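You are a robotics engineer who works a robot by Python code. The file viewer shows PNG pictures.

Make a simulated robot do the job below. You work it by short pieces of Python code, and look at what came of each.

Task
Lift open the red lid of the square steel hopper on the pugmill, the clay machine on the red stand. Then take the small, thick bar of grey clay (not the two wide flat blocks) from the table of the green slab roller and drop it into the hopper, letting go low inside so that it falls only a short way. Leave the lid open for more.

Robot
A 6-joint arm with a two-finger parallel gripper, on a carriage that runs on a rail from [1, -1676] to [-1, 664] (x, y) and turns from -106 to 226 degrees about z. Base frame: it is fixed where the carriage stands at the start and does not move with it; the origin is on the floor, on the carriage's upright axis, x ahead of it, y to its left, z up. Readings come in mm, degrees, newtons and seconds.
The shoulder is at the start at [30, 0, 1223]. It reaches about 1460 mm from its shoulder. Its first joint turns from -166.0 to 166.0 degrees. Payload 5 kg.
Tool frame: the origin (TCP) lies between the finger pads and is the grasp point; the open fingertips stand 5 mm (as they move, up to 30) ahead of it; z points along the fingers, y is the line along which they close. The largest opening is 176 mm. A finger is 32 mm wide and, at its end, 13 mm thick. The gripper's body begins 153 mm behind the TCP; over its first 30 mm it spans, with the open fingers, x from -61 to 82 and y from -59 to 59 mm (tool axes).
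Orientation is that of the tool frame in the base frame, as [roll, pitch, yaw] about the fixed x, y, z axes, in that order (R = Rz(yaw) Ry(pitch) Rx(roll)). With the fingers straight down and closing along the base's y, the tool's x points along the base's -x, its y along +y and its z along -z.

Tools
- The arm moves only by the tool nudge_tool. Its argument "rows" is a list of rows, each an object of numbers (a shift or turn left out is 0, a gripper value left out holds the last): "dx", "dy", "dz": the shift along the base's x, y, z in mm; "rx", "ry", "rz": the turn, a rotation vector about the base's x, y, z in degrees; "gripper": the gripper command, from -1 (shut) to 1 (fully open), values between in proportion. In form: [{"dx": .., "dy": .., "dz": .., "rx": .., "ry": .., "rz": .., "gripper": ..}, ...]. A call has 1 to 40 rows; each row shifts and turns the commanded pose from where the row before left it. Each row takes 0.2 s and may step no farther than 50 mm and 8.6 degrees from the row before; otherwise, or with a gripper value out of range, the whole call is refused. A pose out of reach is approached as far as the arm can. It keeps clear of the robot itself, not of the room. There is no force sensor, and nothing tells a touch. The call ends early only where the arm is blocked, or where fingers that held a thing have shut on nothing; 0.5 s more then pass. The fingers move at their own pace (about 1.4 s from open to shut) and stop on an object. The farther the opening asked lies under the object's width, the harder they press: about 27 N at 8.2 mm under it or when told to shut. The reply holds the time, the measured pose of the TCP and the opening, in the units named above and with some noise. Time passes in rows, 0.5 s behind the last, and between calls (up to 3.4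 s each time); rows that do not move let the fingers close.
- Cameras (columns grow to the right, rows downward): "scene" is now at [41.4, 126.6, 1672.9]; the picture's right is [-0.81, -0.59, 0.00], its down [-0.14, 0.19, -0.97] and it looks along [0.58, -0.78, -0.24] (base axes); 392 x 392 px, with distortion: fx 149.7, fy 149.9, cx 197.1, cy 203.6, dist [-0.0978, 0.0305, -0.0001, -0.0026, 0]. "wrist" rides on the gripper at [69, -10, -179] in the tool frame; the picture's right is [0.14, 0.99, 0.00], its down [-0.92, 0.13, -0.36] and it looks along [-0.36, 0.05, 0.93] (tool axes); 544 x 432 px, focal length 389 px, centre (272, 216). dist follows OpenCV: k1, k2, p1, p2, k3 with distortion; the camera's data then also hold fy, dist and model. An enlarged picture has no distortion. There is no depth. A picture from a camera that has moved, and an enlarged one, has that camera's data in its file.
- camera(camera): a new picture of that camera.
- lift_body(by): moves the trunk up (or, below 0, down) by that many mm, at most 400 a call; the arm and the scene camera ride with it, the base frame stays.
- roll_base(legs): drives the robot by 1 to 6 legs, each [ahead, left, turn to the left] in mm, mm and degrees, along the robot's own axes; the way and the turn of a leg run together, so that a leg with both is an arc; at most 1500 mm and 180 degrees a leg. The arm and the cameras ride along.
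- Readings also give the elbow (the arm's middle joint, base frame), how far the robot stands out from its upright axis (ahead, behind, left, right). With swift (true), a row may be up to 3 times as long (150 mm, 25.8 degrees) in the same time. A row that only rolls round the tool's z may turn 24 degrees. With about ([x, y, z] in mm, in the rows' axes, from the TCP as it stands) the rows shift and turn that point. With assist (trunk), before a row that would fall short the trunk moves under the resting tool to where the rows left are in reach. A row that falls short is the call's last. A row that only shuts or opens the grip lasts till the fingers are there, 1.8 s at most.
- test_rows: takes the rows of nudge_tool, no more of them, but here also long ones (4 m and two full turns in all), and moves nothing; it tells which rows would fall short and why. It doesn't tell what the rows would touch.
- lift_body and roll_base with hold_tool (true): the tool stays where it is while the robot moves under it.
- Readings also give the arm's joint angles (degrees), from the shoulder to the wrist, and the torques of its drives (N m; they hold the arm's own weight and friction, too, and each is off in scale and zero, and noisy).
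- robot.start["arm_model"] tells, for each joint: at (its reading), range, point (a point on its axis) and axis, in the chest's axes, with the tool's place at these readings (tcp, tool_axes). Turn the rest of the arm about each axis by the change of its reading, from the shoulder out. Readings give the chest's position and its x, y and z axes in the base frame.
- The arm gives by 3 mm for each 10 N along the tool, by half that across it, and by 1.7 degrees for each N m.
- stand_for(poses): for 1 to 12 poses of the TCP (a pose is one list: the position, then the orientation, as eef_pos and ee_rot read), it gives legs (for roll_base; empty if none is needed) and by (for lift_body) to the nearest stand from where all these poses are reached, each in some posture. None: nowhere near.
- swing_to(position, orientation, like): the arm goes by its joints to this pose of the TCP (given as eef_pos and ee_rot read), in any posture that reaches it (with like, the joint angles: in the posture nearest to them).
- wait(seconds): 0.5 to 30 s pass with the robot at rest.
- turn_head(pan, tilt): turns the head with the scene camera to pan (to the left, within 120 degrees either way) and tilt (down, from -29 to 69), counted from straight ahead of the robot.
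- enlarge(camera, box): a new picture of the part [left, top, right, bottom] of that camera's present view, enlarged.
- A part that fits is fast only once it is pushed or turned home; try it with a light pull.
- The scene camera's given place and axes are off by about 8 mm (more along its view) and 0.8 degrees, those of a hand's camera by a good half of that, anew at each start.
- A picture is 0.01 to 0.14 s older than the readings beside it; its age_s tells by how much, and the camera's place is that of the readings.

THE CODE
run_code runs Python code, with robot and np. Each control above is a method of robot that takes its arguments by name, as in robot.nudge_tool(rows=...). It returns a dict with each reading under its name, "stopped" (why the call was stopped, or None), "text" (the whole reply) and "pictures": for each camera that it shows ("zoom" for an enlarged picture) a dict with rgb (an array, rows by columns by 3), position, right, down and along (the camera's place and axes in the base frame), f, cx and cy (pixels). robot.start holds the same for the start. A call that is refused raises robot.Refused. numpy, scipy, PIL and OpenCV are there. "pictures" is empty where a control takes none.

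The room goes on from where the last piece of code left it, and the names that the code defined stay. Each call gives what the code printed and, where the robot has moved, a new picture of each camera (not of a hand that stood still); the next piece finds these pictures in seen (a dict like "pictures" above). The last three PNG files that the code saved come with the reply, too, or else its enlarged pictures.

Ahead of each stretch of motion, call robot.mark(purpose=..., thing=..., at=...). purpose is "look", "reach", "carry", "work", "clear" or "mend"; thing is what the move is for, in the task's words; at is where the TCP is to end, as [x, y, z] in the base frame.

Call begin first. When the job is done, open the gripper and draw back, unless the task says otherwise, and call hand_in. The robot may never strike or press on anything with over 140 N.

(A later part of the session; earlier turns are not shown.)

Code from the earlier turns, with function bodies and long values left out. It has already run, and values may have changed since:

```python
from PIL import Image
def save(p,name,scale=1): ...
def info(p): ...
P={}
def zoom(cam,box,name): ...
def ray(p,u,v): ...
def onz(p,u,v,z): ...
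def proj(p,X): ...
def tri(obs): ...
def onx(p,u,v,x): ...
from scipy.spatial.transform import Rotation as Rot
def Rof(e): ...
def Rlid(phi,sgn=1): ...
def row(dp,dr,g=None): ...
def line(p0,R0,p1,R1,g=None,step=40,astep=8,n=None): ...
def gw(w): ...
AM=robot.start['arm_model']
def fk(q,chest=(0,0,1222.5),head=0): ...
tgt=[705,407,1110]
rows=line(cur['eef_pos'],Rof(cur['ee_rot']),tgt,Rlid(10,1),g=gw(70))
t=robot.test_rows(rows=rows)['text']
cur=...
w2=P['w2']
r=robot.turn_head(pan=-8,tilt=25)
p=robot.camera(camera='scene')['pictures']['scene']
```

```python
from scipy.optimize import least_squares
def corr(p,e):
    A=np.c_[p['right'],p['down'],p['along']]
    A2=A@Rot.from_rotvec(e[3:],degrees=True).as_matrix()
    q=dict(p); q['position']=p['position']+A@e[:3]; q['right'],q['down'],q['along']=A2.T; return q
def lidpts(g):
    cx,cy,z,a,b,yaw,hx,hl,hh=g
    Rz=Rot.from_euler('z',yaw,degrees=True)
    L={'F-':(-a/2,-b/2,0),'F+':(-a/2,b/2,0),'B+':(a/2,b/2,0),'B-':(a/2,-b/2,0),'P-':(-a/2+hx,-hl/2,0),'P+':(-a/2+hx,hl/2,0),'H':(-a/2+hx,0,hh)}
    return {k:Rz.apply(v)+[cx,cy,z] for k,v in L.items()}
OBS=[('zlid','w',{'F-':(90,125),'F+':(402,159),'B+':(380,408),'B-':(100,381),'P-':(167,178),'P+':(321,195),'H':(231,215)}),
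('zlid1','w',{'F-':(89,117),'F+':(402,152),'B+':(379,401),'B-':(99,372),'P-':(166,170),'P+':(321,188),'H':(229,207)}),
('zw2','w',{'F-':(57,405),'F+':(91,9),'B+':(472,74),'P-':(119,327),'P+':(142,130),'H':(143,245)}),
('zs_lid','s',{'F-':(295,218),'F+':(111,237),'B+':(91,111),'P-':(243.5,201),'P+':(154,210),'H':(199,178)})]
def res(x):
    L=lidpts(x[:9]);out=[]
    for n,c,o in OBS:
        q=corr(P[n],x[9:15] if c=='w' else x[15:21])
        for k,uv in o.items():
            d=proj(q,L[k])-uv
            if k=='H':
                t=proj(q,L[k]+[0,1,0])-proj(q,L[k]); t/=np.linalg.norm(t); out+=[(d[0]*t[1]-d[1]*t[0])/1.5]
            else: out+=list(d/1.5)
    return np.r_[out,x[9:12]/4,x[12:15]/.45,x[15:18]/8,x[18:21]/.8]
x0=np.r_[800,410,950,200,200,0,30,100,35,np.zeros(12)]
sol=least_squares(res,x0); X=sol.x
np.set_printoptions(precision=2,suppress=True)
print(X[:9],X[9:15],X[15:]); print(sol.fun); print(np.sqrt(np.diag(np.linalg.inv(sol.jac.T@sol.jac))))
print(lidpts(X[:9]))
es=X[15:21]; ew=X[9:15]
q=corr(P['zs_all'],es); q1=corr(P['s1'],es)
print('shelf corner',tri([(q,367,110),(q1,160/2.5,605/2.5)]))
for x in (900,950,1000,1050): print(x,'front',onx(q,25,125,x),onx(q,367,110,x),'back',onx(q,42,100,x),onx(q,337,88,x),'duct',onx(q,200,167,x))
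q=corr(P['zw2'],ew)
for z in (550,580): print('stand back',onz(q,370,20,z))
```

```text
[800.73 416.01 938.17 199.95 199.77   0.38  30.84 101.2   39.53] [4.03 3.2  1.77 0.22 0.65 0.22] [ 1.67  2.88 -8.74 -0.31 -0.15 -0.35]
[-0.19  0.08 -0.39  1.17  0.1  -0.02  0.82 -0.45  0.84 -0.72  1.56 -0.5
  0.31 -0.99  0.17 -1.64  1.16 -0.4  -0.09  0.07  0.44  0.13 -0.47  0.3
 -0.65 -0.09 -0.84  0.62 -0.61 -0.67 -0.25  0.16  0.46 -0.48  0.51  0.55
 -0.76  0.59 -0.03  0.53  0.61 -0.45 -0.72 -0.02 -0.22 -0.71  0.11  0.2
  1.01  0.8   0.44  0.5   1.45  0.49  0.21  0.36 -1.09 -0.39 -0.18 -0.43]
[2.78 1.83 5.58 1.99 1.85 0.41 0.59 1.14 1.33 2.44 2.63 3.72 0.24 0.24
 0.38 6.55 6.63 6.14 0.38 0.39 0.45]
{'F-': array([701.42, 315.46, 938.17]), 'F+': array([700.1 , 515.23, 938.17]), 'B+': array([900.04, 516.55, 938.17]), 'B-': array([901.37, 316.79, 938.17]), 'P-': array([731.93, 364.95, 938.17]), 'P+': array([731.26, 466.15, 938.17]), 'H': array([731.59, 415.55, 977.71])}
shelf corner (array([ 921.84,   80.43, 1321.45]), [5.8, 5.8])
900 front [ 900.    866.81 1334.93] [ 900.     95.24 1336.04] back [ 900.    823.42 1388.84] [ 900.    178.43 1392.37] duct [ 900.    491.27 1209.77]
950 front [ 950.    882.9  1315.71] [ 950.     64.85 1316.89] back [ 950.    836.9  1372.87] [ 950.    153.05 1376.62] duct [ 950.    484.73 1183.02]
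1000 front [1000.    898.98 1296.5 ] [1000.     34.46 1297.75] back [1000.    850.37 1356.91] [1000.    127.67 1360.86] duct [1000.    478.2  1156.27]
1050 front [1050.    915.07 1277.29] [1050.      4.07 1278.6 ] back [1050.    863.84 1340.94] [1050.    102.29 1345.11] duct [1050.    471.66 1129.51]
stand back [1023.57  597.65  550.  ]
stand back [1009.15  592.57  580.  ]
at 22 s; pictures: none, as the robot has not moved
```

```python
def totool(p,r):
    R=Rof(r['ee_rot']).as_matrix(); q=dict(p); q['position']=R.T@(p['position']-np.array(r['eef_pos']))
    for k in ('right','down','along'): q[k]=R.T@p[k]
    return q
def ony(p,u,v,y):
    o,d=ray(p,u,v); return o+d*(y-o[1])/d[1]
for e in (np.zeros(6),ew):
    q=totool(corr(w2,e),cur); print('cam',q['position'])
    print(' R',[ony(q,u/2,v/2,34.75) for u,v in [(662,351),(640,452),(698,395),(672,520),(770,500),(722,655)]])
    print(' L',[ony(q,u/2,v/2,-34.75) for u,v in [(400,316),(392,420),(358,362),(355,485),(280,432),(283,605)]])
qs=corr(P['zs_all'],es); q0=corr(P['w0'],ew); q4=corr(P['s4'],es)
print('stand front +y',tri([(q0,405,161),(q4,342/2.5,806/2.5)]))
print('stand back +y',tri([(q0,369,305),(qs,61,335)]))
print('tray back +y',tri([(q0,384,272),(qs,54,358)]))
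print('cable',tri([(q0,22,320),(qs,318,265)]))
print('door frame',onz(q0,375,305,0),onz(q4,345/2.5,660/2.5,0))
# vertical edge: wall / door-frame junction, from two views
def l2(p,u,v):
    o,d=ray(p,u,v); return o[:2],d[:2]/np.linalg.norm(d[:2])
for a,b in [((400,430),(45,250)),((432,430),(28,250))]:
    o1,d1=l2(q0,*a);o2,d2=l2(qs,*b); t=np.linalg.solve(np.c_[d1,-d2],o2-o1); print('edge',o1+t[0]*d1)
zoom('scene',[125,175,191,241],'zs_shelfL'); zoom('scene',[195,170,265,240],'zs_shelfR');
```

```text
cam [  68.53   -9.49 -177.2 ]
 R [array([10.99, 34.75, 53.51]), array([-24.03,  34.75,  56.41]), array([15.31, 34.75, -1.55]), array([-17.42,  34.75,  -3.37]), array([ 17.78,  34.75, -62.79]), array([-15.16,  34.75, -60.09])]
 L [array([ 27.88, -34.75, -14.88]), array([  4.35, -34.75, -15.37]), array([ 29.36, -34.75, -54.94]), array([  5.53, -34.75, -51.73]), array([ 32.8 , -34.75, -95.18]), array([  7.88, -34.75, -92.68])]
cam [  65.5    -5.   -176.71]
 R [array([17.83, 34.75, 18.7 ]), array([-11.76,  34.75,  21.09]), array([ 20.63,  34.75, -25.98]), array([ -7.5 ,  34.75, -27.38]), array([ 21.8 ,  34.75, -77.1 ]), array([ -6.84,  34.75, -74.7 ])]
 L [array([ 14.92, -34.75,  30.39]), array([-15.04, -34.75,  30.01]), array([ 17.46, -34.75, -23.55]), array([-12.41, -34.75, -19.06]), array([ 22.3 , -34.75, -75.72]), array([ -8.31, -34.75, -72.3 ])]
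stand front +y (array([594.52, 908.53, 600.43]), [1.9, 1.9])
stand back +y (array([995.07, 915.6 , 596.52]), [2.4, 2.4])
tray back +y (array([844.82, 894.74, 685.42]), [2.7, 2.7])
cable (array([1074.6 ,   59.07,  710.11]), [0.1, 0.1])
door frame [1367.86 1180.45    0.  ] [1659.33 1225.03    0.  ]
edge [1153.28  962.9 ]
edge [1058.8   978.53]
zs_shelfL (392, 392, 3) {'position': [79.2, 600.2, 1652.8], 'right': [-0.1344, -0.9909, 0.0], 'down': [-0.419, 0.0568, -0.9062], 'along': [0.898, -0.1218, -0.4228], 'f': 867.5, 'cx': 427.4, 'cy': 169.6, 'age_s': 0.05}
zs_shelfR (392, 392, 3) {'position': [79.2, 600.2, 1652.8], 'right': [-0.1344, -0.9909, 0.0], 'down': [-0.419, 0.0568, -0.9062], 'along': [0.898, -0.1218, -0.4228], 'f': 814.5, 'cx': 11.4, 'cy': 187.9, 'age_s': 0.05}
at 22 s; pictures: zs_shelfL.png, zs_shelfR.png
```

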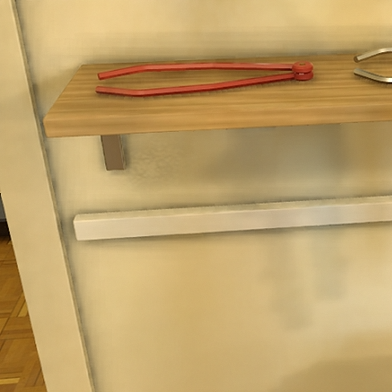

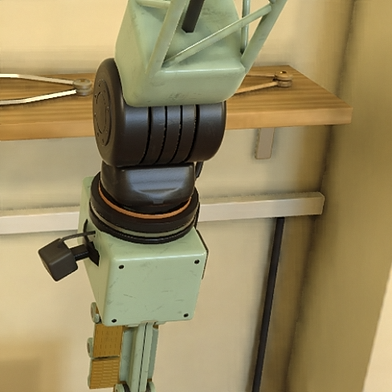

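```python
rr=robot.camera(camera='wrist'); print(rr['text'])
zoom('wrist',[125,140,225,310],'zfL'); zoom('wrist',[300,160,400,335],'zfR');
```

```text
taken
zfL (432, 544, 3) {'position': [666.0, 476.4, 1284.1], 'right': [0.9754, 0.1365, 0.1728], 'down': [0.0623, -0.9235, 0.3785], 'along': [0.2113, -0.3585, -0.9094], 'f': 988.1, 'cx': 518.5, 'cy': 193.1, 'age_s': 0.025}
zfR (432, 544, 3) {'position': [666.0, 476.4, 1284.1], 'right': [0.9754, 0.1365, 0.1728], 'down': [0.0623, -0.9235, 0.3785], 'along': [0.2113, -0.3585, -0.9094], 'f': 959.9, 'cx': 79.5, 'cy': 138.2, 'age_s': 0.025}
at 22 s; pictures: zfL.png, zfR.png
```

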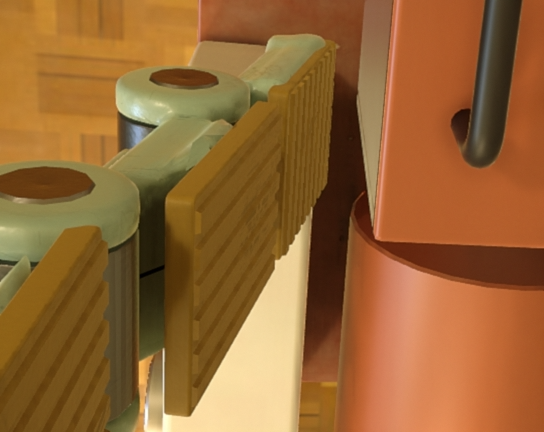

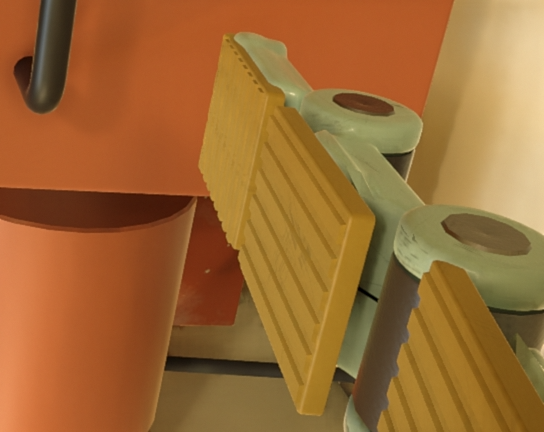

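```python
rF=r
FO=[('zfL',-1,[(335,44),(328,180),(286,92),(278,260)]),('zfR',1,[(223,37),(198,166),(270,97),(236,249)])]
def fres(e,h):
    out=[]
    for n,sg,uv in FO:
        q=totool(corr(P[n],e),rF)
        for (sx,z),w in zip([(1,h[1]),(-1,h[1]),(1,h[2]),(-1,h[2])],uv): out+=list((proj(q,[sx*h[0],sg*h[3],z])-w)/3)
    return np.r_[out,(h[0]-15.5)/.7,(h[3]-34.9)/.4]
def res2(x): return np.r_[res(x[:21]),fres(x[9:15],x[21:])]
sol=least_squares(res2,np.r_[X[:21],15.5,25,-22,34.75]); X=sol.x
print(X[:9],X[9:15],X[15:21],X[21:]); print(sol.fun[-18:]); print(np.sqrt(np.diag(np.linalg.inv(sol.jac.T@sol.jac))))
L=lidpts(X[:9]); print(L); ew=X[9:15]; es=X[15:21]
def ik(p,R,q0,chest,head=0):
    idx=[0,1,3,4,5,6]
    def f(v):
        q=np.zeros(7);q[idx]=v; a,b,_=fk(q,chest,head)
        return np.r_[a-p,Rot.from_matrix(b@R.as_matrix().T).as_rotvec()*300]
    s=least_squares(f,np.array(q0)[idx]); q=np.zeros(7);q[idx]=s.x; return q
def Rside(gam,yaw=0):
    g=np.radians(gam); z=np.array([0,-np.cos(g),-np.sin(g)]); y=np.array([1.,0,0]); x=np.cross(y,z)
    return Rot.from_euler('z',yaw,degrees=True)*Rot.from_matrix(np.c_[x,y,z])
print(Rof(r['ee_rot']).as_matrix())
ch=np.array(r['chest position']); q=r['joint angles']
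hinge=np.array([900,0,934.]); G=np.array([731.5,466,980.])
from scipy.spatial.transform import Slerp
sl=Slerp([0,1],Rot.concatenate([Rof(r['ee_rot']),Rside(-5)]))
for s_ in np.linspace(0,1,7):
    q=ik(np.array(r['eef_pos'])*(1-s_)+G*s_,sl(s_),q,ch); print(q)
for th in range(15,121,15):
    Ry=Rot.from_euler('y',th,degrees=True); p_=hinge+Ry.apply(G-hinge); q=ik(p_,Ry*Rside(-5),q,ch); pts=fk(q,ch)[2]; print(th,p_,q,pts[3],pts[5])
```

```text
[798.6  414.91 940.03 198.24 198.55   0.38  30.61 100.58  39.68] [3.26 6.45 3.04 0.57 0.54 0.23] [ 2.12  2.92 -6.43 -0.34 -0.09 -0.4 ] [ 15.02  23.29 -19.36  35.09]
[-0.59 -0.92 -1.65 -0.44  1.3   1.19  0.67  0.53  1.58 -0.73  1.39 -0.76
 -1.4  -0.02 -1.28  0.79 -0.68  0.48]
[1.46 0.89 5.02 1.26 1.12 0.26 0.53 0.85 1.31 0.39 1.74 3.55 0.15 0.1
 0.22 6.53 6.61 5.68 0.38 0.37 0.42 0.26 4.3  4.14 0.36]
{'F-': array([700.14, 314.97, 940.03]), 'F+': array([698.82, 513.51, 940.03]), 'B+': array([897.05, 514.84, 940.03]), 'B-': array([898.38, 316.3 , 940.03]), 'P-': array([730.42, 364.16, 940.03]), 'P+': array([729.75, 464.74, 940.03]), 'H': array([730.08, 414.45, 979.72])}
[[ 0.    0.98  0.18]
 [ 1.   -0.   -0.  ]
 [ 0.    0.18 -0.98]]
[ -0.53  24.4    0.   119.94  -0.25  25.57  90.84]
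[ -9.51  28.07   0.   118.59 -33.93  31.73 128.45]
[-17.14  34.3    0.   115.77 -49.69  44.72 147.96]
[-22.92  42.4    0.   111.5  -56.03  59.25 157.38]
[-26.78  51.64   0.   105.95 -58.87  73.88 162.19]
[-28.86  61.41   0.    99.4  -60.76  88.4  164.52]
[-29.32  71.21   0.    92.19 -62.99 102.88 165.2 ]
15 [ 749.15  466.   1022.04] [-28.97  68.02   0.    92.85 -65.09 103.37 147.59] [ 569.55  702.54 1423.75] [741.65 797.74 994.03]
30 [ 777.07  466.   1058.09] [-28.27  65.65   0.    91.54 -67.58 103.75 128.84] [ 565.36  691.74 1449.15] [ 762.58  797.74 1032.97]
45 [ 813.38  466.   1085.67] [-27.32  64.39   0.    88.3  -70.17 103.85 109.27] [ 565.55  680.39 1462.51] [ 792.88  797.74 1065.17]
60 [ 855.59  466.   1102.93] [-26.21  64.43   0.    83.3  -72.54 103.63  89.25] [ 570.94  670.03 1462.14] [ 830.48  797.74 1088.43]
75 [ 900.82  466.   1108.66] [-25.06  65.83   0.    76.73 -74.46 103.19  69.08] [ 581.33  661.49 1447.29] [ 872.82  797.74 1101.16]
90 [ 946.   466.  1102.5] [-23.96  68.56   0.    68.77 -75.82 102.72  48.92] [ 595.38  654.87 1417.9 ] [ 917.01  797.74 1102.5 ]
105 [ 988.04  466.   1084.85] [-22.97  72.55   0.    59.54 -76.65 102.47  28.81] [ 610.78  649.75 1374.23] [ 960.04  797.74 1092.36]
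120 [1024.09  466.   1056.93] [-22.14  77.73   0.    48.96 -77.11 102.65   8.61] [ 624.62  645.48 1316.39] [ 998.98  797.74 1071.43]
at 22 s; pictures: none, as the robot has not moved
```

```python
CMD=[np.array([705,407,1110.]),Rlid(10,1)]
def go(way,purpose,thing,test=True,**kw):
    # way: list of (pos,R,grip[,step]); from the commanded pose
    global cur
    rows=[];p0,R0=CMD
    for w in way:
        rows+=line(p0,R0,w[0],w[1],g=w[2],step=w[3] if len(w)>3 else 40); p0,R0=np.array(w[0],float),w[1]
    if test:
        t=robot.test_rows(rows=rows)['text']; print(len(rows),t)
        if 'would fall short' in t: return None
    robot.mark(purpose=purpose,thing=thing,at=[round(float(v)) for v in p0])
    cur=robot.nudge_tool(rows=rows,**kw); CMD[0],CMD[1]=p0,R0; print(cur['text']); return cur
CMD=[np.array(r['eef_pos']),Rof(r['ee_rot'])]
go([([729,525,1015],Rside(20,0.3),gw(50))],'reach','handle of the red lid')
P['w3']=robot.camera(camera='wrist')['pictures']['wrist']; save(P['w3'],'w3.png',2)
```

```text
9 every row is in reach
time_s: 24.6
eef_pos: [729.5, 524.8, 1015.0]
ee_rot: [-179.8, 69.8, 90.2]
gripper_width: 49.9
joint angles: [-31.5, 57.7, 0.0, 96.0, -53.1, 84.8, 157.7]
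joint torques: [-4.87, -81.61, -6.72, -6.0, -0.29, 3.87, -0.43]
elbow: [515.4, 704.1, 1533.1]
joints allow a turn about the tool's z of: [10.0, -330.0]
trunk travel left (down, up): [-190.0, 160.0]
robot x, y, heading: [1.3, 406.6, 0.2]
stands out: [789.0, 247.0, 490.0, 2310.0]
chest position: [-0.9, 403.4, 1224.3]
chest axes: [[1.0, 0.0036, 0.0002], [-0.0036, 1.0, 0.0002], [-0.0002, -0.0002, 1.0]]
head pan, tilt: [-7.9, 25.0]
at 25 s; pictures: scene, wrist, w3.png
```

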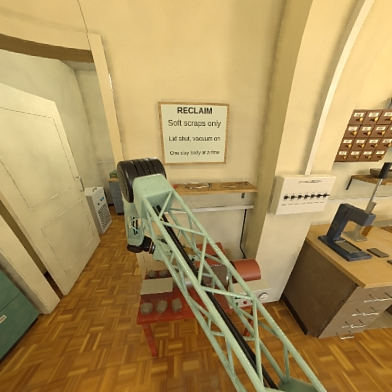

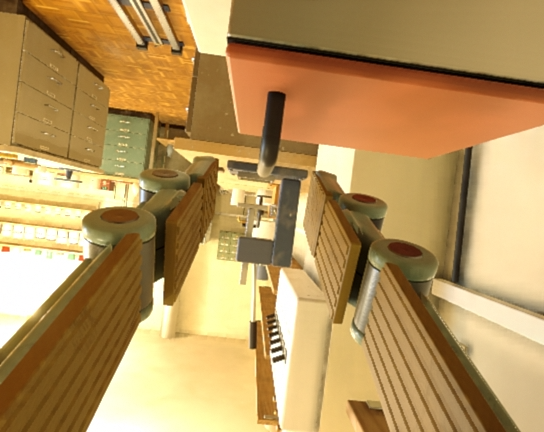

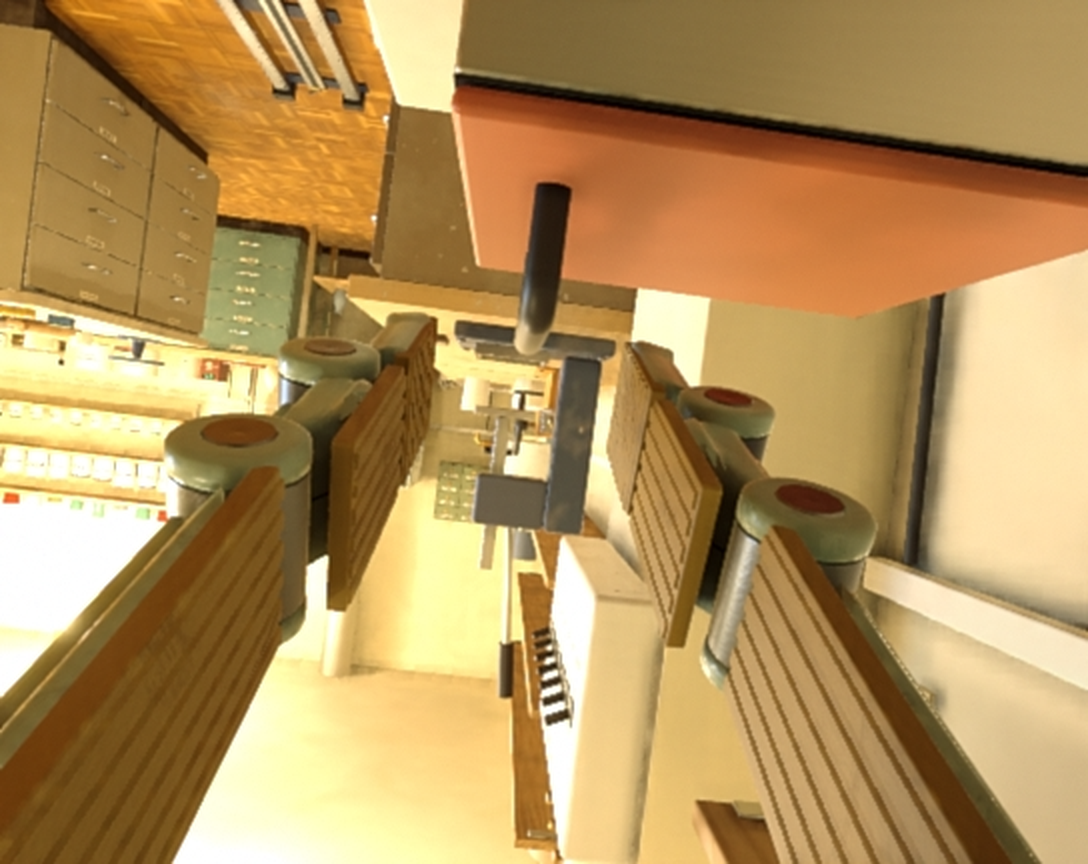

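```python
q=corr(P['w3'],ew)
for k,v in L.items(): print(k,proj(q,v)*2)
zoom('wrist',[205,10,455,200],'zw3')
q=corr(P['zw3'],ew)
for k,v in L.items(): print(k,proj(q,v))
zoom('scene',[165,225,240,300],'zs3');
```

```text
F- [477.42 267.79]
F+ [449.62 109.67]
B+ [1186.83  219.3 ]
B- [854.56 320.11]
P- [541.31 255.03]
P+ [555.86 186.02]
H [534.2  328.67]
zw3 (432, 544, 3) {'position': [717.6, 716.5, 1012.3], 'right': [0.9902, 0.0469, -0.1315], 'down': [0.1308, 0.0186, 0.9913], 'along': [0.0489, -0.9987, 0.0122], 'f': 846.1, 'cx': 145.8, 'cy': 457.5, 'age_s': 0.039}
F- [ 73.37 278.87]
F+ [ 43.14 106.86]
B+ [845.08 226.12]
B- [483.63 335.78]
P- [142.87 264.99]
P+ [158.7  189.92]
H [135.14 345.09]
zs3 (392, 392, 3) {'position': [78.9, 599.8, 1652.9], 'right': [-0.1344, -0.9909, -0.0003], 'down': [-0.4188, 0.0571, -0.9063], 'along': [0.8981, -0.1217, -0.4227], 'f': 738.5, 'cx': 166.3, 'cy': -105.8, 'age_s': 0.031}
at 25 s; pictures: zw3.png, zs3.png
```

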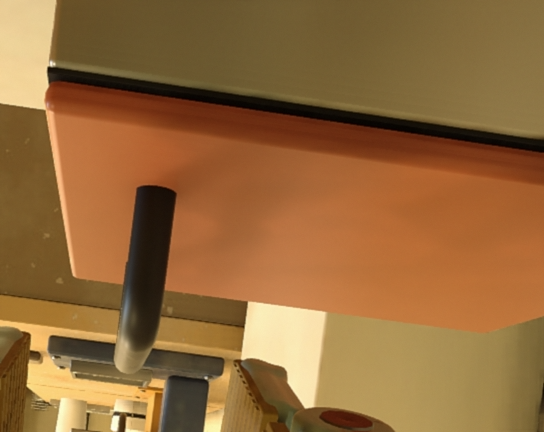

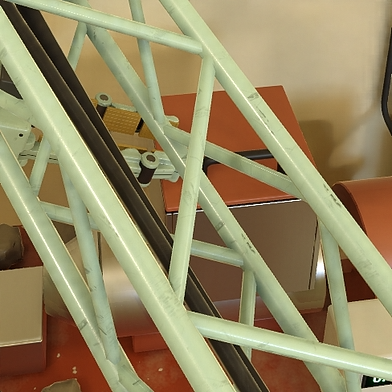

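```python
G=np.array([730,458,977.]); RG=Rside(-4,0.3)
go([([729.6,490,990],Rside(4,0.3),gw(50),25),(G,RG,gw(50),18)],'reach','handle of the red lid')
P['w4']=robot.camera(camera='wrist')['pictures']['wrist']; save(P['w4'],'w4.png',1.5)
T0=cur['joint torques']
if cur['stopped'] is None and np.linalg.norm(np.array(cur['eef_pos'])-G)<3:
    cur=robot.nudge_tool(rows=[{'gripper':-1}]); print(cur['text'])
zoom('scene',[165,225,240,300],'zs4');
```

```text
4 every row is in reach
time_s: 25.9
eef_pos: [729.2, 456.5, 978.5]
ee_rot: [-2.0, 86.1, -92.1]
gripper_width: 49.9
joint angles: [-28.6, 70.6, 0.0, 93.4, -62.9, 101.3, 165.7]
joint torques: [-2.46, -85.18, -7.97, -3.3, -0.13, 4.4, -0.4]
elbow: [577.0, 706.7, 1392.9]
joints allow a turn about the tool's z of: [0.0, -330.0]
trunk travel left (down, up): [-190.0, 160.0]
robot x, y, heading: [1.3, 406.7, 0.2]
stands out: [791.0, 247.0, 490.0, 2310.0]
chest position: [-1.2, 403.7, 1224.3]
chest axes: [[1.0, 0.0039, 0.0005], [-0.0039, 1.0, -0.0001], [-0.0005, 0.0001, 1.0]]
head pan, tilt: [-7.9, 25.0]
time_s: 26.9
eef_pos: [728.8, 457.7, 978.4]
ee_rot: [-1.9, 86.1, -91.6]
gripper_width: 11.8
joint angles: [-28.7, 70.6, 0.0, 93.8, -63.3, 101.2, 165.9]
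joint torques: [-4.28, -83.71, -7.72, -3.4, 1.26, 4.27, -0.38]
elbow: [577.0, 706.7, 1392.9]
joints allow a turn about the tool's z of: [0.0, -330.0]
trunk travel left (down, up): [-190.0, 160.0]
robot x, y, heading: [1.3, 406.7, 0.2]
stands out: [789.0, 247.0, 490.0, 2310.0]
chest position: [-0.6, 403.6, 1224.2]
chest axes: [[1.0, 0.0037, -0.0001], [-0.0037, 1.0, 0.0], [0.0001, 0.0, 1.0]]
head pan, tilt: [-7.9, 25.0]
zs4 (392, 392, 3) {'position': [79.3, 600.1, 1652.8], 'right': [-0.1344, -0.9909, 0.0], 'down': [-0.4191, 0.0568, -0.9062], 'along': [0.898, -0.1217, -0.4229], 'f': 738.5, 'cx': 166.3, 'cy': -105.8, 'age_s': 0.028}
at 27 s; pictures: scene, wrist, w4.png, zs4.png
```

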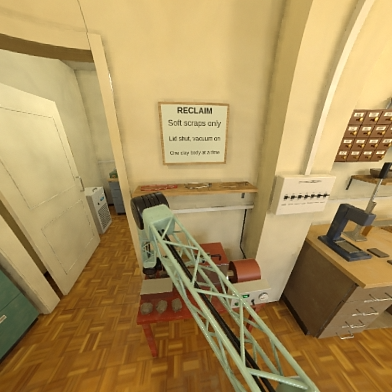

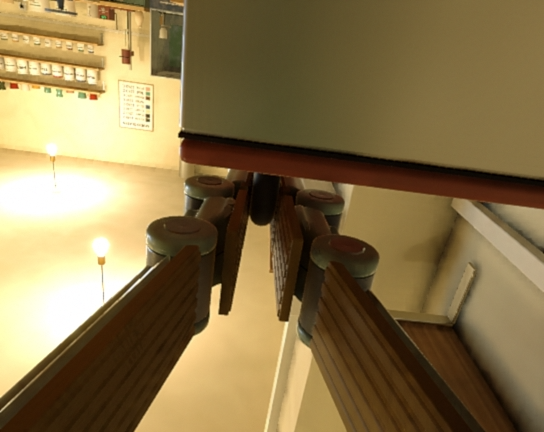

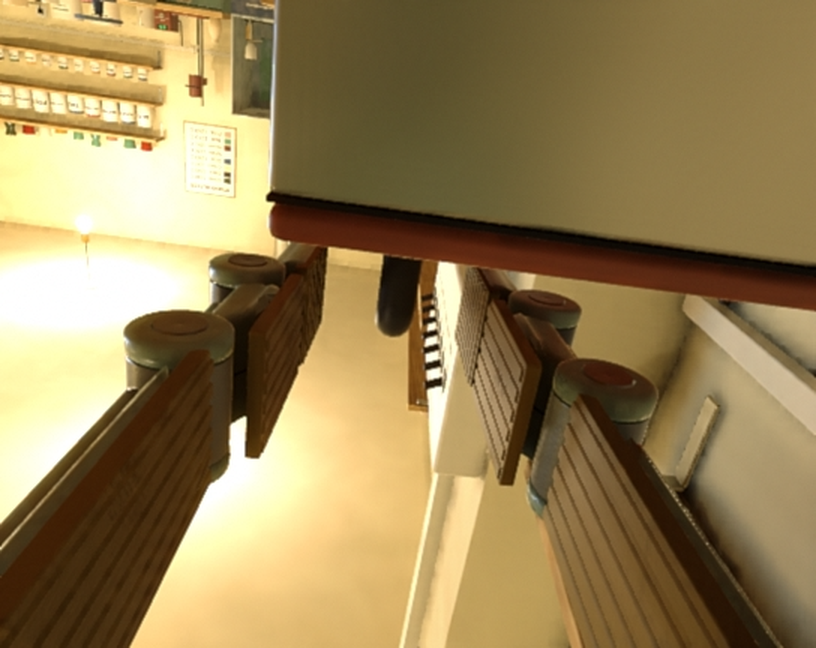

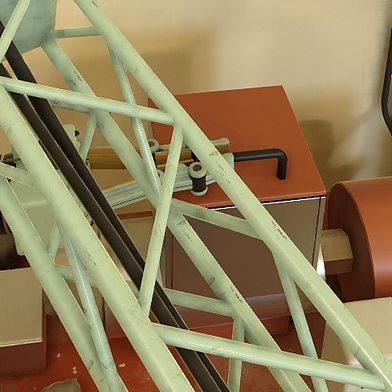

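```python
P['w5']=seen['wrist']
HG=np.array([897.7,415,935.]); AX=Rot.from_euler('z',0.3,degrees=True).apply([0,1,0])
def arc(th):
    R=Rot.from_rotvec(AX*th,degrees=True); return HG+R.apply(G-HG),R*RG
go([(*arc(t),-1) for t in (2,5,10,15,20,25,30,35,40,45)],'work','red lid of the hopper')
print('cmd',CMD[0],'err',np.array(cur['eef_pos'])-CMD[0],(Rof(cur['ee_rot'])*CMD[1].inv()).as_rotvec(degrees=True))
zoom('scene',[160,210,240,290],'zs5');
```

```text
10 every row is in reach
time_s: 29.3
eef_pos: [805.9, 457.1, 1086.1]
ee_rot: [-86.1, 44.5, -175.0]
gripper_width: 11.8
joint angles: [-26.6, 63.8, 0.0, 89.3, -69.0, 103.3, 109.5]
joint torques: [-4.86, -86.62, -8.8, -9.31, -3.74, 1.22, -0.39]
elbow: [566.7, 673.6, 1470.8]
joints allow a turn about the tool's z of: [60.0, -280.0]
trunk travel left (down, up): [-190.0, 160.0]
robot x, y, heading: [1.3, 406.7, 0.2]
stands out: [871.0, 247.0, 490.0, 2310.0]
chest position: [-1.2, 403.7, 1224.3]
chest axes: [[1.0, 0.0038, 0.0004], [-0.0038, 1.0, 0.0], [-0.0004, 0.0, 1.0]]
head pan, tilt: [-7.9, 25.0]
cmd [ 808.75  458.41 1083.12] err [-2.85 -1.31  2.98] [ 0.03  0.37 -0.88]
zs5 (392, 392, 3) {'position': [78.5, 600.2, 1652.8], 'right': [-0.1343, -0.9909, 0.0], 'down': [-0.4187, 0.0568, -0.9064], 'along': [0.8982, -0.1217, -0.4225], 'f': 703.7, 'cx': 180.4, 'cy': -30.2, 'age_s': 0.049}
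at 29 s; pictures: scene, wrist, zs5.png
```

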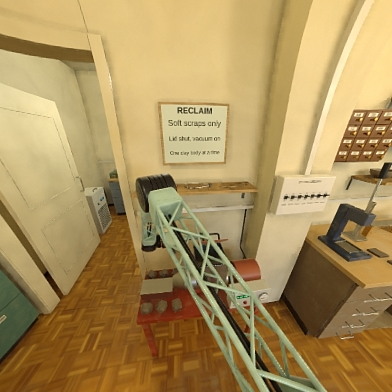

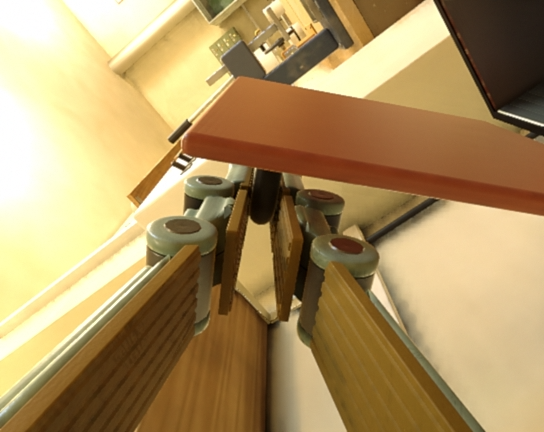

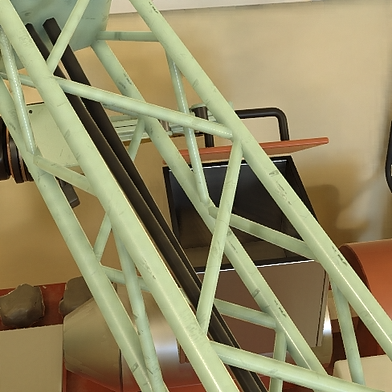

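```python
P['w6']=seen['wrist']
ims=[Image.fromarray(P[k]['rgb']).crop((160,100,544,240)).resize((384*3,420),Image.BICUBIC) for k in ('w5','w6')]
im=Image.new('RGB',(1152,840)); im.paste(ims[0],(0,0)); im.paste(ims[1],(0,420)); im.save('cmp.png')
p0=np.array([728.8,457.7,978.4]);R0=Rof([-1.9,86.1,-91.6]);p1=np.array(cur['eef_pos']);R1=Rof(cur['ee_rot'])
rv=(R1*R0.inv()).as_rotvec(degrees=True);print(rv)
def centre(a,b,th):
    M=Rot.from_euler('y',th,degrees=True).as_matrix()[np.ix_([0,2],[0,2])]
    return np.linalg.solve(np.eye(2)-M,b[[0,2]]-M@a[[0,2]])
print(centre(p0,p1,rv[1]))
```

```text
[ 0.04 45.24 -0.78]
[896.6  939.72]
at 29 s; pictures: cmp.png
```

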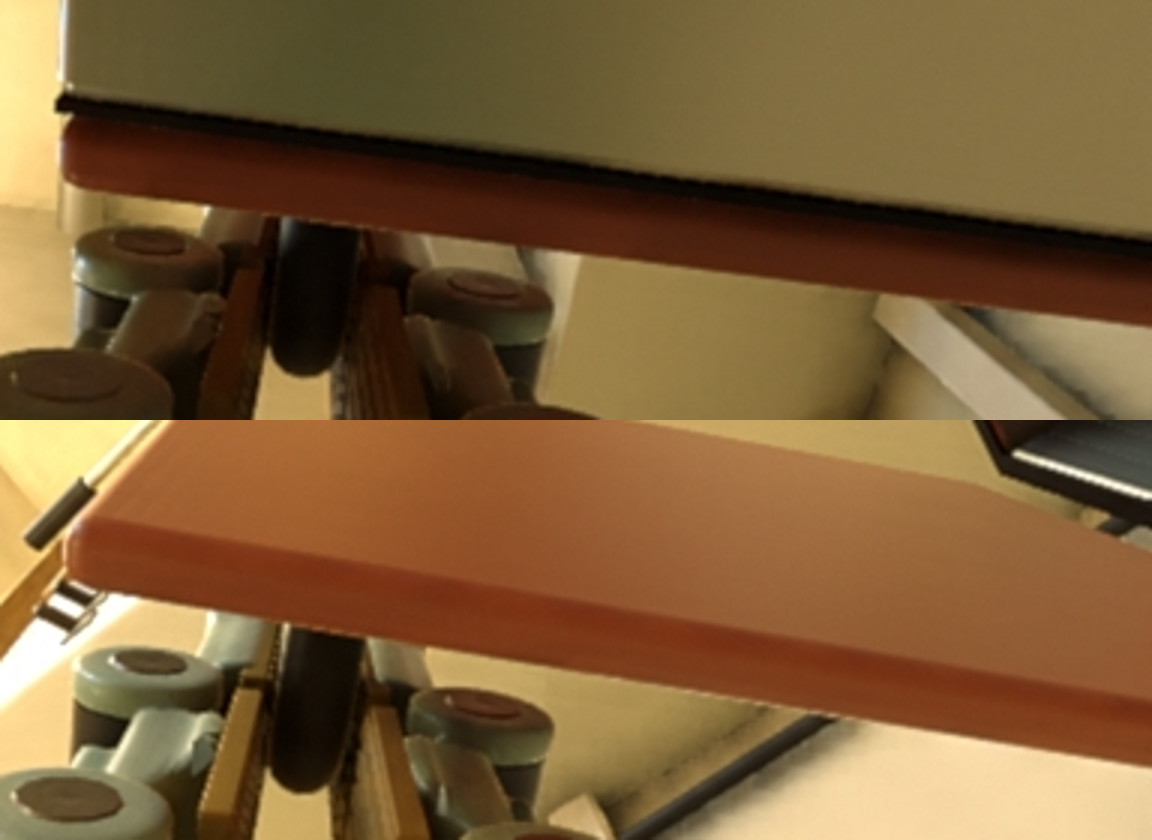

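```python
def lidedge(p,a,b):
    q=corr(p,ew); A=ony(q,*a,513.5);B=ony(q,*b,514); d=B-A
    return A,np.degrees(np.arctan2(-d[2],d[0]))
A0,t0=lidedge(P['w5'],(160+62/3,100+186/3),(544,100+326/3)); A1,t1=lidedge(P['w6'],(160+63/3,100+160/3),(544,100+346/3))
print(A0,t0,A1,t1,centre(A0,A1,t1-t0))
qs=corr(P['zs5'],es); q6=corr(P['w6'],ew)
print('far corner',tri([(qs,329,141),(q6,236,77)]), ony(q6,236,77,315.5), ony(qs,329,141,315.5))
```

```text
[700.62 513.5  941.1 ] 0.4525322206735839 [ 759.71  513.5  1080.26] 43.37535993046962 [907.15 935.53]
far corner (array([ 753.62,  316.36, 1076.03]), [0.1, 0.1]) [ 753.56  315.5  1076.06] [ 755.79  315.5  1074.33]
at 29 s; pictures: none, as the robot has not moved
```

```python
HG=np.array([905,415,936.]); G=np.array([729.3,457.7,978.2])
print(arc(43)[0])
go([(*arc(t),-1) for t in (50,56,62,68,74,80,86)],'work','red lid of the hopper')
def err(): print('cmd',CMD[0],'err',np.array(cur['eef_pos'])-CMD[0],(Rof(cur['ee_rot'])*CMD[1].inv()).as_rotvec(degrees=True))
err()
P['w7']=robot.camera(camera='wrist')['pictures']['wrist']; save(P['w7'],'w7.png',2)
zoom('scene',[160,200,240,280],'zs6');
```

```text
[ 805.22  458.1  1086.54]
7 every row is in reach
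time_s: 31.1
eef_pos: [932.2, 457.8, 1113.5]
ee_rot: [-90.0, 3.5, -176.7]
gripper_width: 11.8
joint angles: [-23.3, 67.2, 0.0, 70.6, -74.7, 103.4, 53.3]
joint torques: [-2.65, -105.91, -8.05, -12.27, -5.09, 6.06, -0.44]
elbow: [594.1, 649.1, 1432.5]
joints allow a turn about the tool's z of: [110.0, -220.0]
trunk travel left (down, up): [-190.0, 160.0]
robot x, y, heading: [1.3, 406.7, 0.2]
stands out: [988.0, 247.0, 490.0, 2311.0]
chest position: [-0.4, 403.9, 1224.1]
chest axes: [[1.0, 0.004, -0.0003], [-0.004, 1.0, -0.0001], [0.0003, 0.0001, 1.0]]
head pan, tilt: [-7.9, 25.0]
cmd [ 934.63  458.78 1113.99] err [-2.43 -0.98 -0.49] [ 0.25  0.51 -0.99]
zs6 (392, 392, 3) {'position': [79.5, 600.4, 1652.6], 'right': [-0.134, -0.991, 0.0002], 'down': [-0.4194, 0.0566, -0.9061], 'along': [0.8979, -0.1215, -0.4232], 'f': 710.7, 'cx': 180.7, 'cy': 17.3, 'age_s': 0.03}
at 31 s; pictures: scene, wrist, w7.png, zs6.png
```

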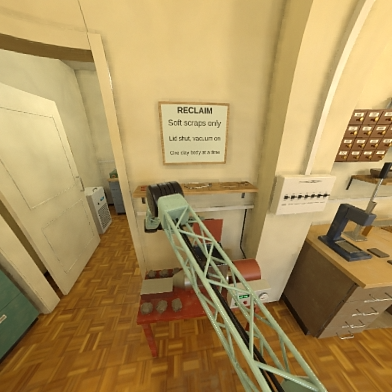

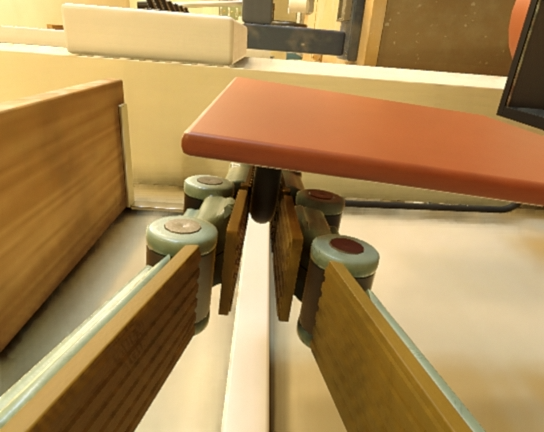

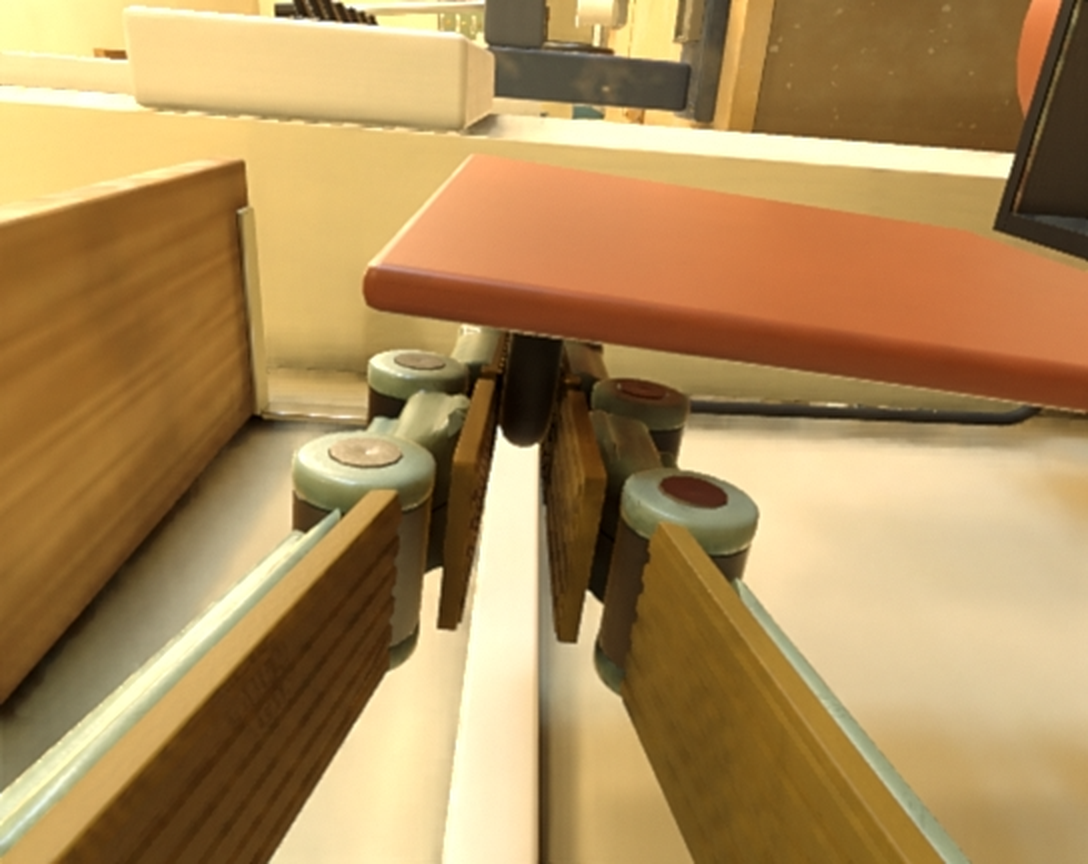

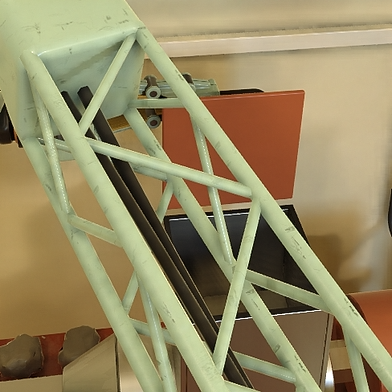

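```python
A2,t2=lidedge(P['w7'],(363/2,307/2),(544,411/2)); print(A2,t2,centre(A0,A2,t2-t0),centre(A1,A2,t2-t1))
q7=corr(P['w7'],ew); qs=corr(P['zs6'],es); q3=corr(P['w3'],ew); q4w=corr(P['w4'],ew); qR=corr(P['zs_shelfR'],es)
print('lid -y top',tri([(qs,304,92),(q7,236,77)]),'lid -y bottom',ony(qs,293,199,316),ony(q7,975/2,234/2,316))
print('duct end top front',tri([(qR,325,196),(q3,864/2,590/2),(q4w,684/1.5,314/1.5)]))
print('shelf front bottom',tri([(qR,350,123),(q7,244/2,161/2)]))
print('wall at shelf',ony(q7,257/2,418/2,90))
def load(r,mg=4.3):
    q=r['joint angles']; p,R,pts=fk(q,np.array(r['chest position'])); J=[];Jc=[]
    for i in (4,5):
        q2=list(q); q2[i]+=.01; p2,R2,_=fk(q2,np.array(r['chest position'])); J.append((p2-p)/np.radians(.01)/1000)
    J=np.array(J); tau=np.array(r['joint torques'])[[4,5]]-J[:,2]/.333*mg
    return np.linalg.lstsq(J,tau,rcond=None)[0]
print('force by hand',load(cur))
print(load({'joint angles':[-26.6,63.8,0,89.3,-69,103.3,109.5],'joint torques':[-4.86,-86.62,-8.8,-9.31,-3.74,1.22,-0.39],'chest position':cur['chest position']}))
print(load({'joint angles':[-28.6,70.6,0,93.4,-62.9,101.3,165.7],'joint torques':T0,'chest position':cur['chest position']}))
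print(load({'joint angles':[-31.5,57.7,0,96,-53.1,84.8,157.7],'joint torques':[-4.87,-81.61,-6.72,-6.0,-0.29,3.87,-0.43],'chest position':cur['chest position']}))
```

```text
[ 895.03  513.5  1139.61] 85.87822863770279 [905.34 935.06] [903.68 935.96]
lid -y top (array([ 887.54,  317.44, 1138.54]), [0.1, 0.1]) lid -y bottom [896.14 316.   944.48] [902.84 316.   936.73]
duct end top front (array([1084.76,   -4.24, 1129.13]), [0.1, 1.2, 1.2])
shelf front bottom (array([ 923.23,   78.19, 1309.49]), [0.6, 0.6])
wall at shelf [1107.32   90.   1311.08]
force by hand [ 0.18  0.   11.13]
[ 8.91  0.09 -4.69]
[-2.86  0.02  0.02]
[-3.58  0.38 -0.96]
at 31 s; pictures: none, as the robot has not moved
```

```python
HG=np.array([904.5,415,935.2])
for th in (95,100,104,108):
    robot.mark(purpose='work',thing='red lid of the hopper',at=[round(float(v)) for v in arc(th)[0]])
    rows=line(CMD[0],CMD[1],*arc(th),g=-1,astep=4.6); cur=robot.nudge_tool(rows=rows); CMD[0],CMD[1]=arc(th)
    F=load(cur); e=np.array(cur['eef_pos'])-CMD[0]; u=CMD[0]-HG;u[1]=0;u/=np.linalg.norm(u); tg=np.cross([0,1,0],u)
    print(th,cur['stopped'],cur['gripper_width'],'F tang',F@tg,'rad',F@u,'e tang',e@tg,'rad',e@u,cur['joint torques']); err()
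    if cur['stopped'] or F@tg>7 or e@tg<-4: break
P['w8']=robot.camera(camera='wrist')['pictures']['wrist']; save(P['w8'],'w8.png',2)
zoom('scene',[160,200,240,280],'zs7');
```

```text
95 None 11.8 F tang -1.3930314570220497 rad -1.102800338674096 e tang -0.5132403894790893 rad 0.7123882821346829 [-3.52, -99.95, -7.69, -10.97, -2.33, 3.38, -0.44]
cmd [ 962.36  458.92 1105.76] err [-0.26 -1.52  0.84] [-0.15  0.    0.1 ]
100 None 11.8 F tang 0.5671516677723348 rad 0.07812052434506184 e tang -2.518688297205073 rad 0.2590201963753875 [-4.4, -99.32, -7.11, -11.53, -3.05, 2.88, -0.23]
cmd [ 977.    459.   1100.05] err [-2.2  -1.5   1.25] [-0.13  0.32  0.06]
104 None 11.8 F tang -5.103568561324307 rad -2.9835519020324885 e tang -1.467168403554864 rad 0.16172545126608057 [-4.87, -98.0, -7.52, -11.28, -1.63, 4.34, -0.52]
cmd [ 988.32  459.06 1094.57] err [-1.22 -2.66  0.83] [-0.28 -0.09  0.35]
108 None 11.8 F tang 38.8406476199698 rad 3.1063370661411263 e tang -8.796586634890412 rad -0.2947512288415237 [-4.59, -93.59, -8.39, -14.28, -6.35, -9.66, -0.42]
cmd [ 999.24  459.11 1088.32] err [-7.64 -1.51  4.38] [-0.66 -0.1  -1.29]
zs7 (392, 392, 3) {'position': [76.9, 600.0, 1653.0], 'right': [-0.1341, -0.991, -0.0003], 'down': [-0.4177, 0.0568, -0.9068], 'along': [0.8986, -0.1215, -0.4216], 'f': 710.7, 'cx': 180.7, 'cy': 17.3, 'age_s': 0.042}
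at 34 s; pictures: scene, wrist, w8.png, zs7.png
```

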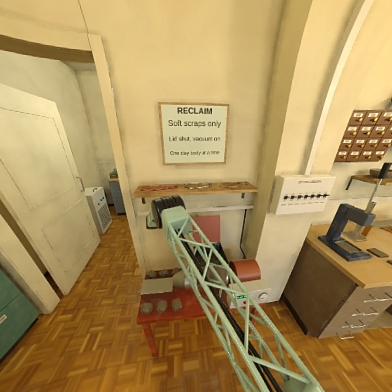

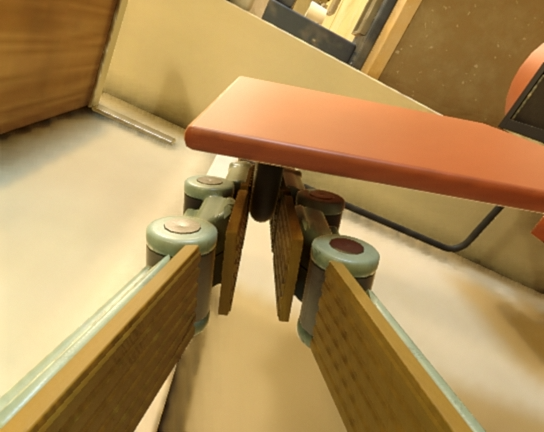

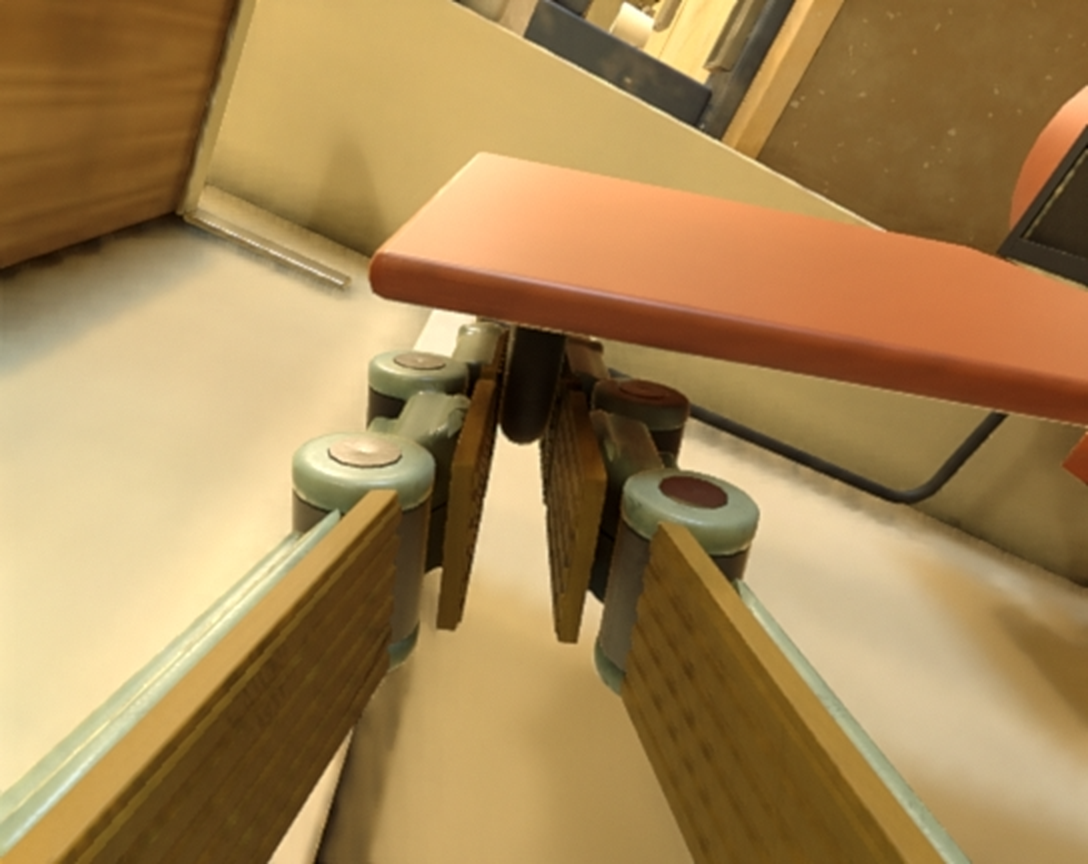

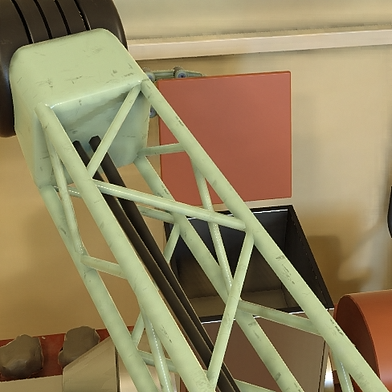

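```python
pa,Ra=arc(105.3)
robot.mark(purpose='clear',thing='red lid of the hopper',at=[round(float(v)) for v in pa])
cur=robot.nudge_tool(rows=line(CMD[0],CMD[1],pa,Ra,g=-1)+[{'gripper':gw(56)}]); CMD[0],CMD[1]=pa,Ra
print(cur['gripper_width'],cur['eef_pos'],cur['stopped'])
def Rdown(az):  # fingers down, tool x at azimuth az
    a=np.radians(az); x=np.array([np.cos(a),np.sin(a),0]); z=np.array([0,0,-1.]); return Rot.from_matrix(np.c_[x,np.cross(z,x),z])
Rend=Rdown(170); sl=Slerp([0,1],Rot.concatenate([Ra,Rend]))
way=[([988,530,1094],Ra,gw(56),30),([965,570,1096],Ra,gw(56)),([900,590,1105],sl(.1),gw(56)),([820,560,1115],sl(.35),gw(70)),([720,420,1130],Rend,gw(85))]
q=cur['joint angles']; p0,R0=CMD
for w in way:
    s2=Slerp([0,1],Rot.concatenate([R0,w[1]]))
    for t in (.5,1):
        q=ik(p0*(1-t)+np.array(w[0])*t,s2(t),q,ch); print(q,fk(q,ch)[2][5])
    p0,R0=np.array(w[0],float),w[1]
if cur['gripper_width']>45: go(way,'clear','red lid of the hopper')
P['w9']=robot.camera(camera='wrist')['pictures']['wrist']; save(P['w9'],'w9.png',2)
zoom('scene',[165,205,245,285],'zs8');
```

```text
56.1 [991.7, 457.3, 1092.6] None
[-24.33  73.7    0.    55.44 -76.12 104.82  25.88] [ 965.85  826.61 1099.44]
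[-26.15  75.07   0.    51.77 -75.53 106.77  23.93] [ 963.89  862.07 1100.12]
[-27.41  74.86   0.    52.16 -74.63 107.7   24.39] [ 952.39  882.07 1101.12]
[-28.68  74.71   0.    52.41 -73.74 108.65  24.78] [ 940.89  902.07 1102.12]
[-29.82  70.85   0.    58.13 -68.21 106.81  29.37] [ 914.84  911.05 1131.87]
[-30.92  67.17   0.    63.34 -63.06 104.58  33.4 ] [ 888.39  917.96 1161.54]
[-30.13  59.85   0.    72.19 -54.26  96.54  39.01] [ 861.49  886.35 1228.11]
[-28.71  52.59   0.    80.8  -46.79  87.44  42.6 ] [ 831.3   842.65 1290.7 ]
[-18.08  37.63   0.    96.61 -29.93  62.42  38.38] [ 788.95  651.09 1413.33]
[ -1.44  27.5    0.   109.71   0.01  42.78  11.44] [ 720.03  419.99 1463.  ]
18 every row is in reach
time_s: 39.5
eef_pos: [721.2, 419.2, 1130.2]
ee_rot: [179.8, 0.0, 169.9]
gripper_width: 85.3
joint angles: [-0.9, 27.4, 0.0, 110.1, 0.4, 42.4, 11.0]
joint torques: [-4.11, -62.08, -7.8, -10.16, 1.13, -0.35, -0.42]
elbow: [367.4, 409.7, 1779.9]
joints allow a turn about the tool's z of: [160.0, -180.0]
trunk travel left (down, up): [-190.0, 160.0]
robot x, y, heading: [1.3, 406.7, 0.2]
stands out: [784.0, 247.0, 490.0, 2310.0]
chest position: [-1.2, 403.9, 1222.7]
chest axes: [[1.0, 0.004, -0.0005], [-0.004, 1.0, -0.0003], [0.0005, 0.0003, 1.0]]
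head pan, tilt: [-7.9, 25.0]
zs8 (392, 392, 3) {'position': [79.8, 600.7, 1652.6], 'right': [-0.1341, -0.991, 0.0004], 'down': [-0.4196, 0.0564, -0.906], 'along': [0.8978, -0.1216, -0.4234], 'f': 706.0, 'cx': 155.7, 'cy': -6.6, 'age_s': 0.053}
at 39 s; pictures: scene, wrist, w9.png, zs8.png
```

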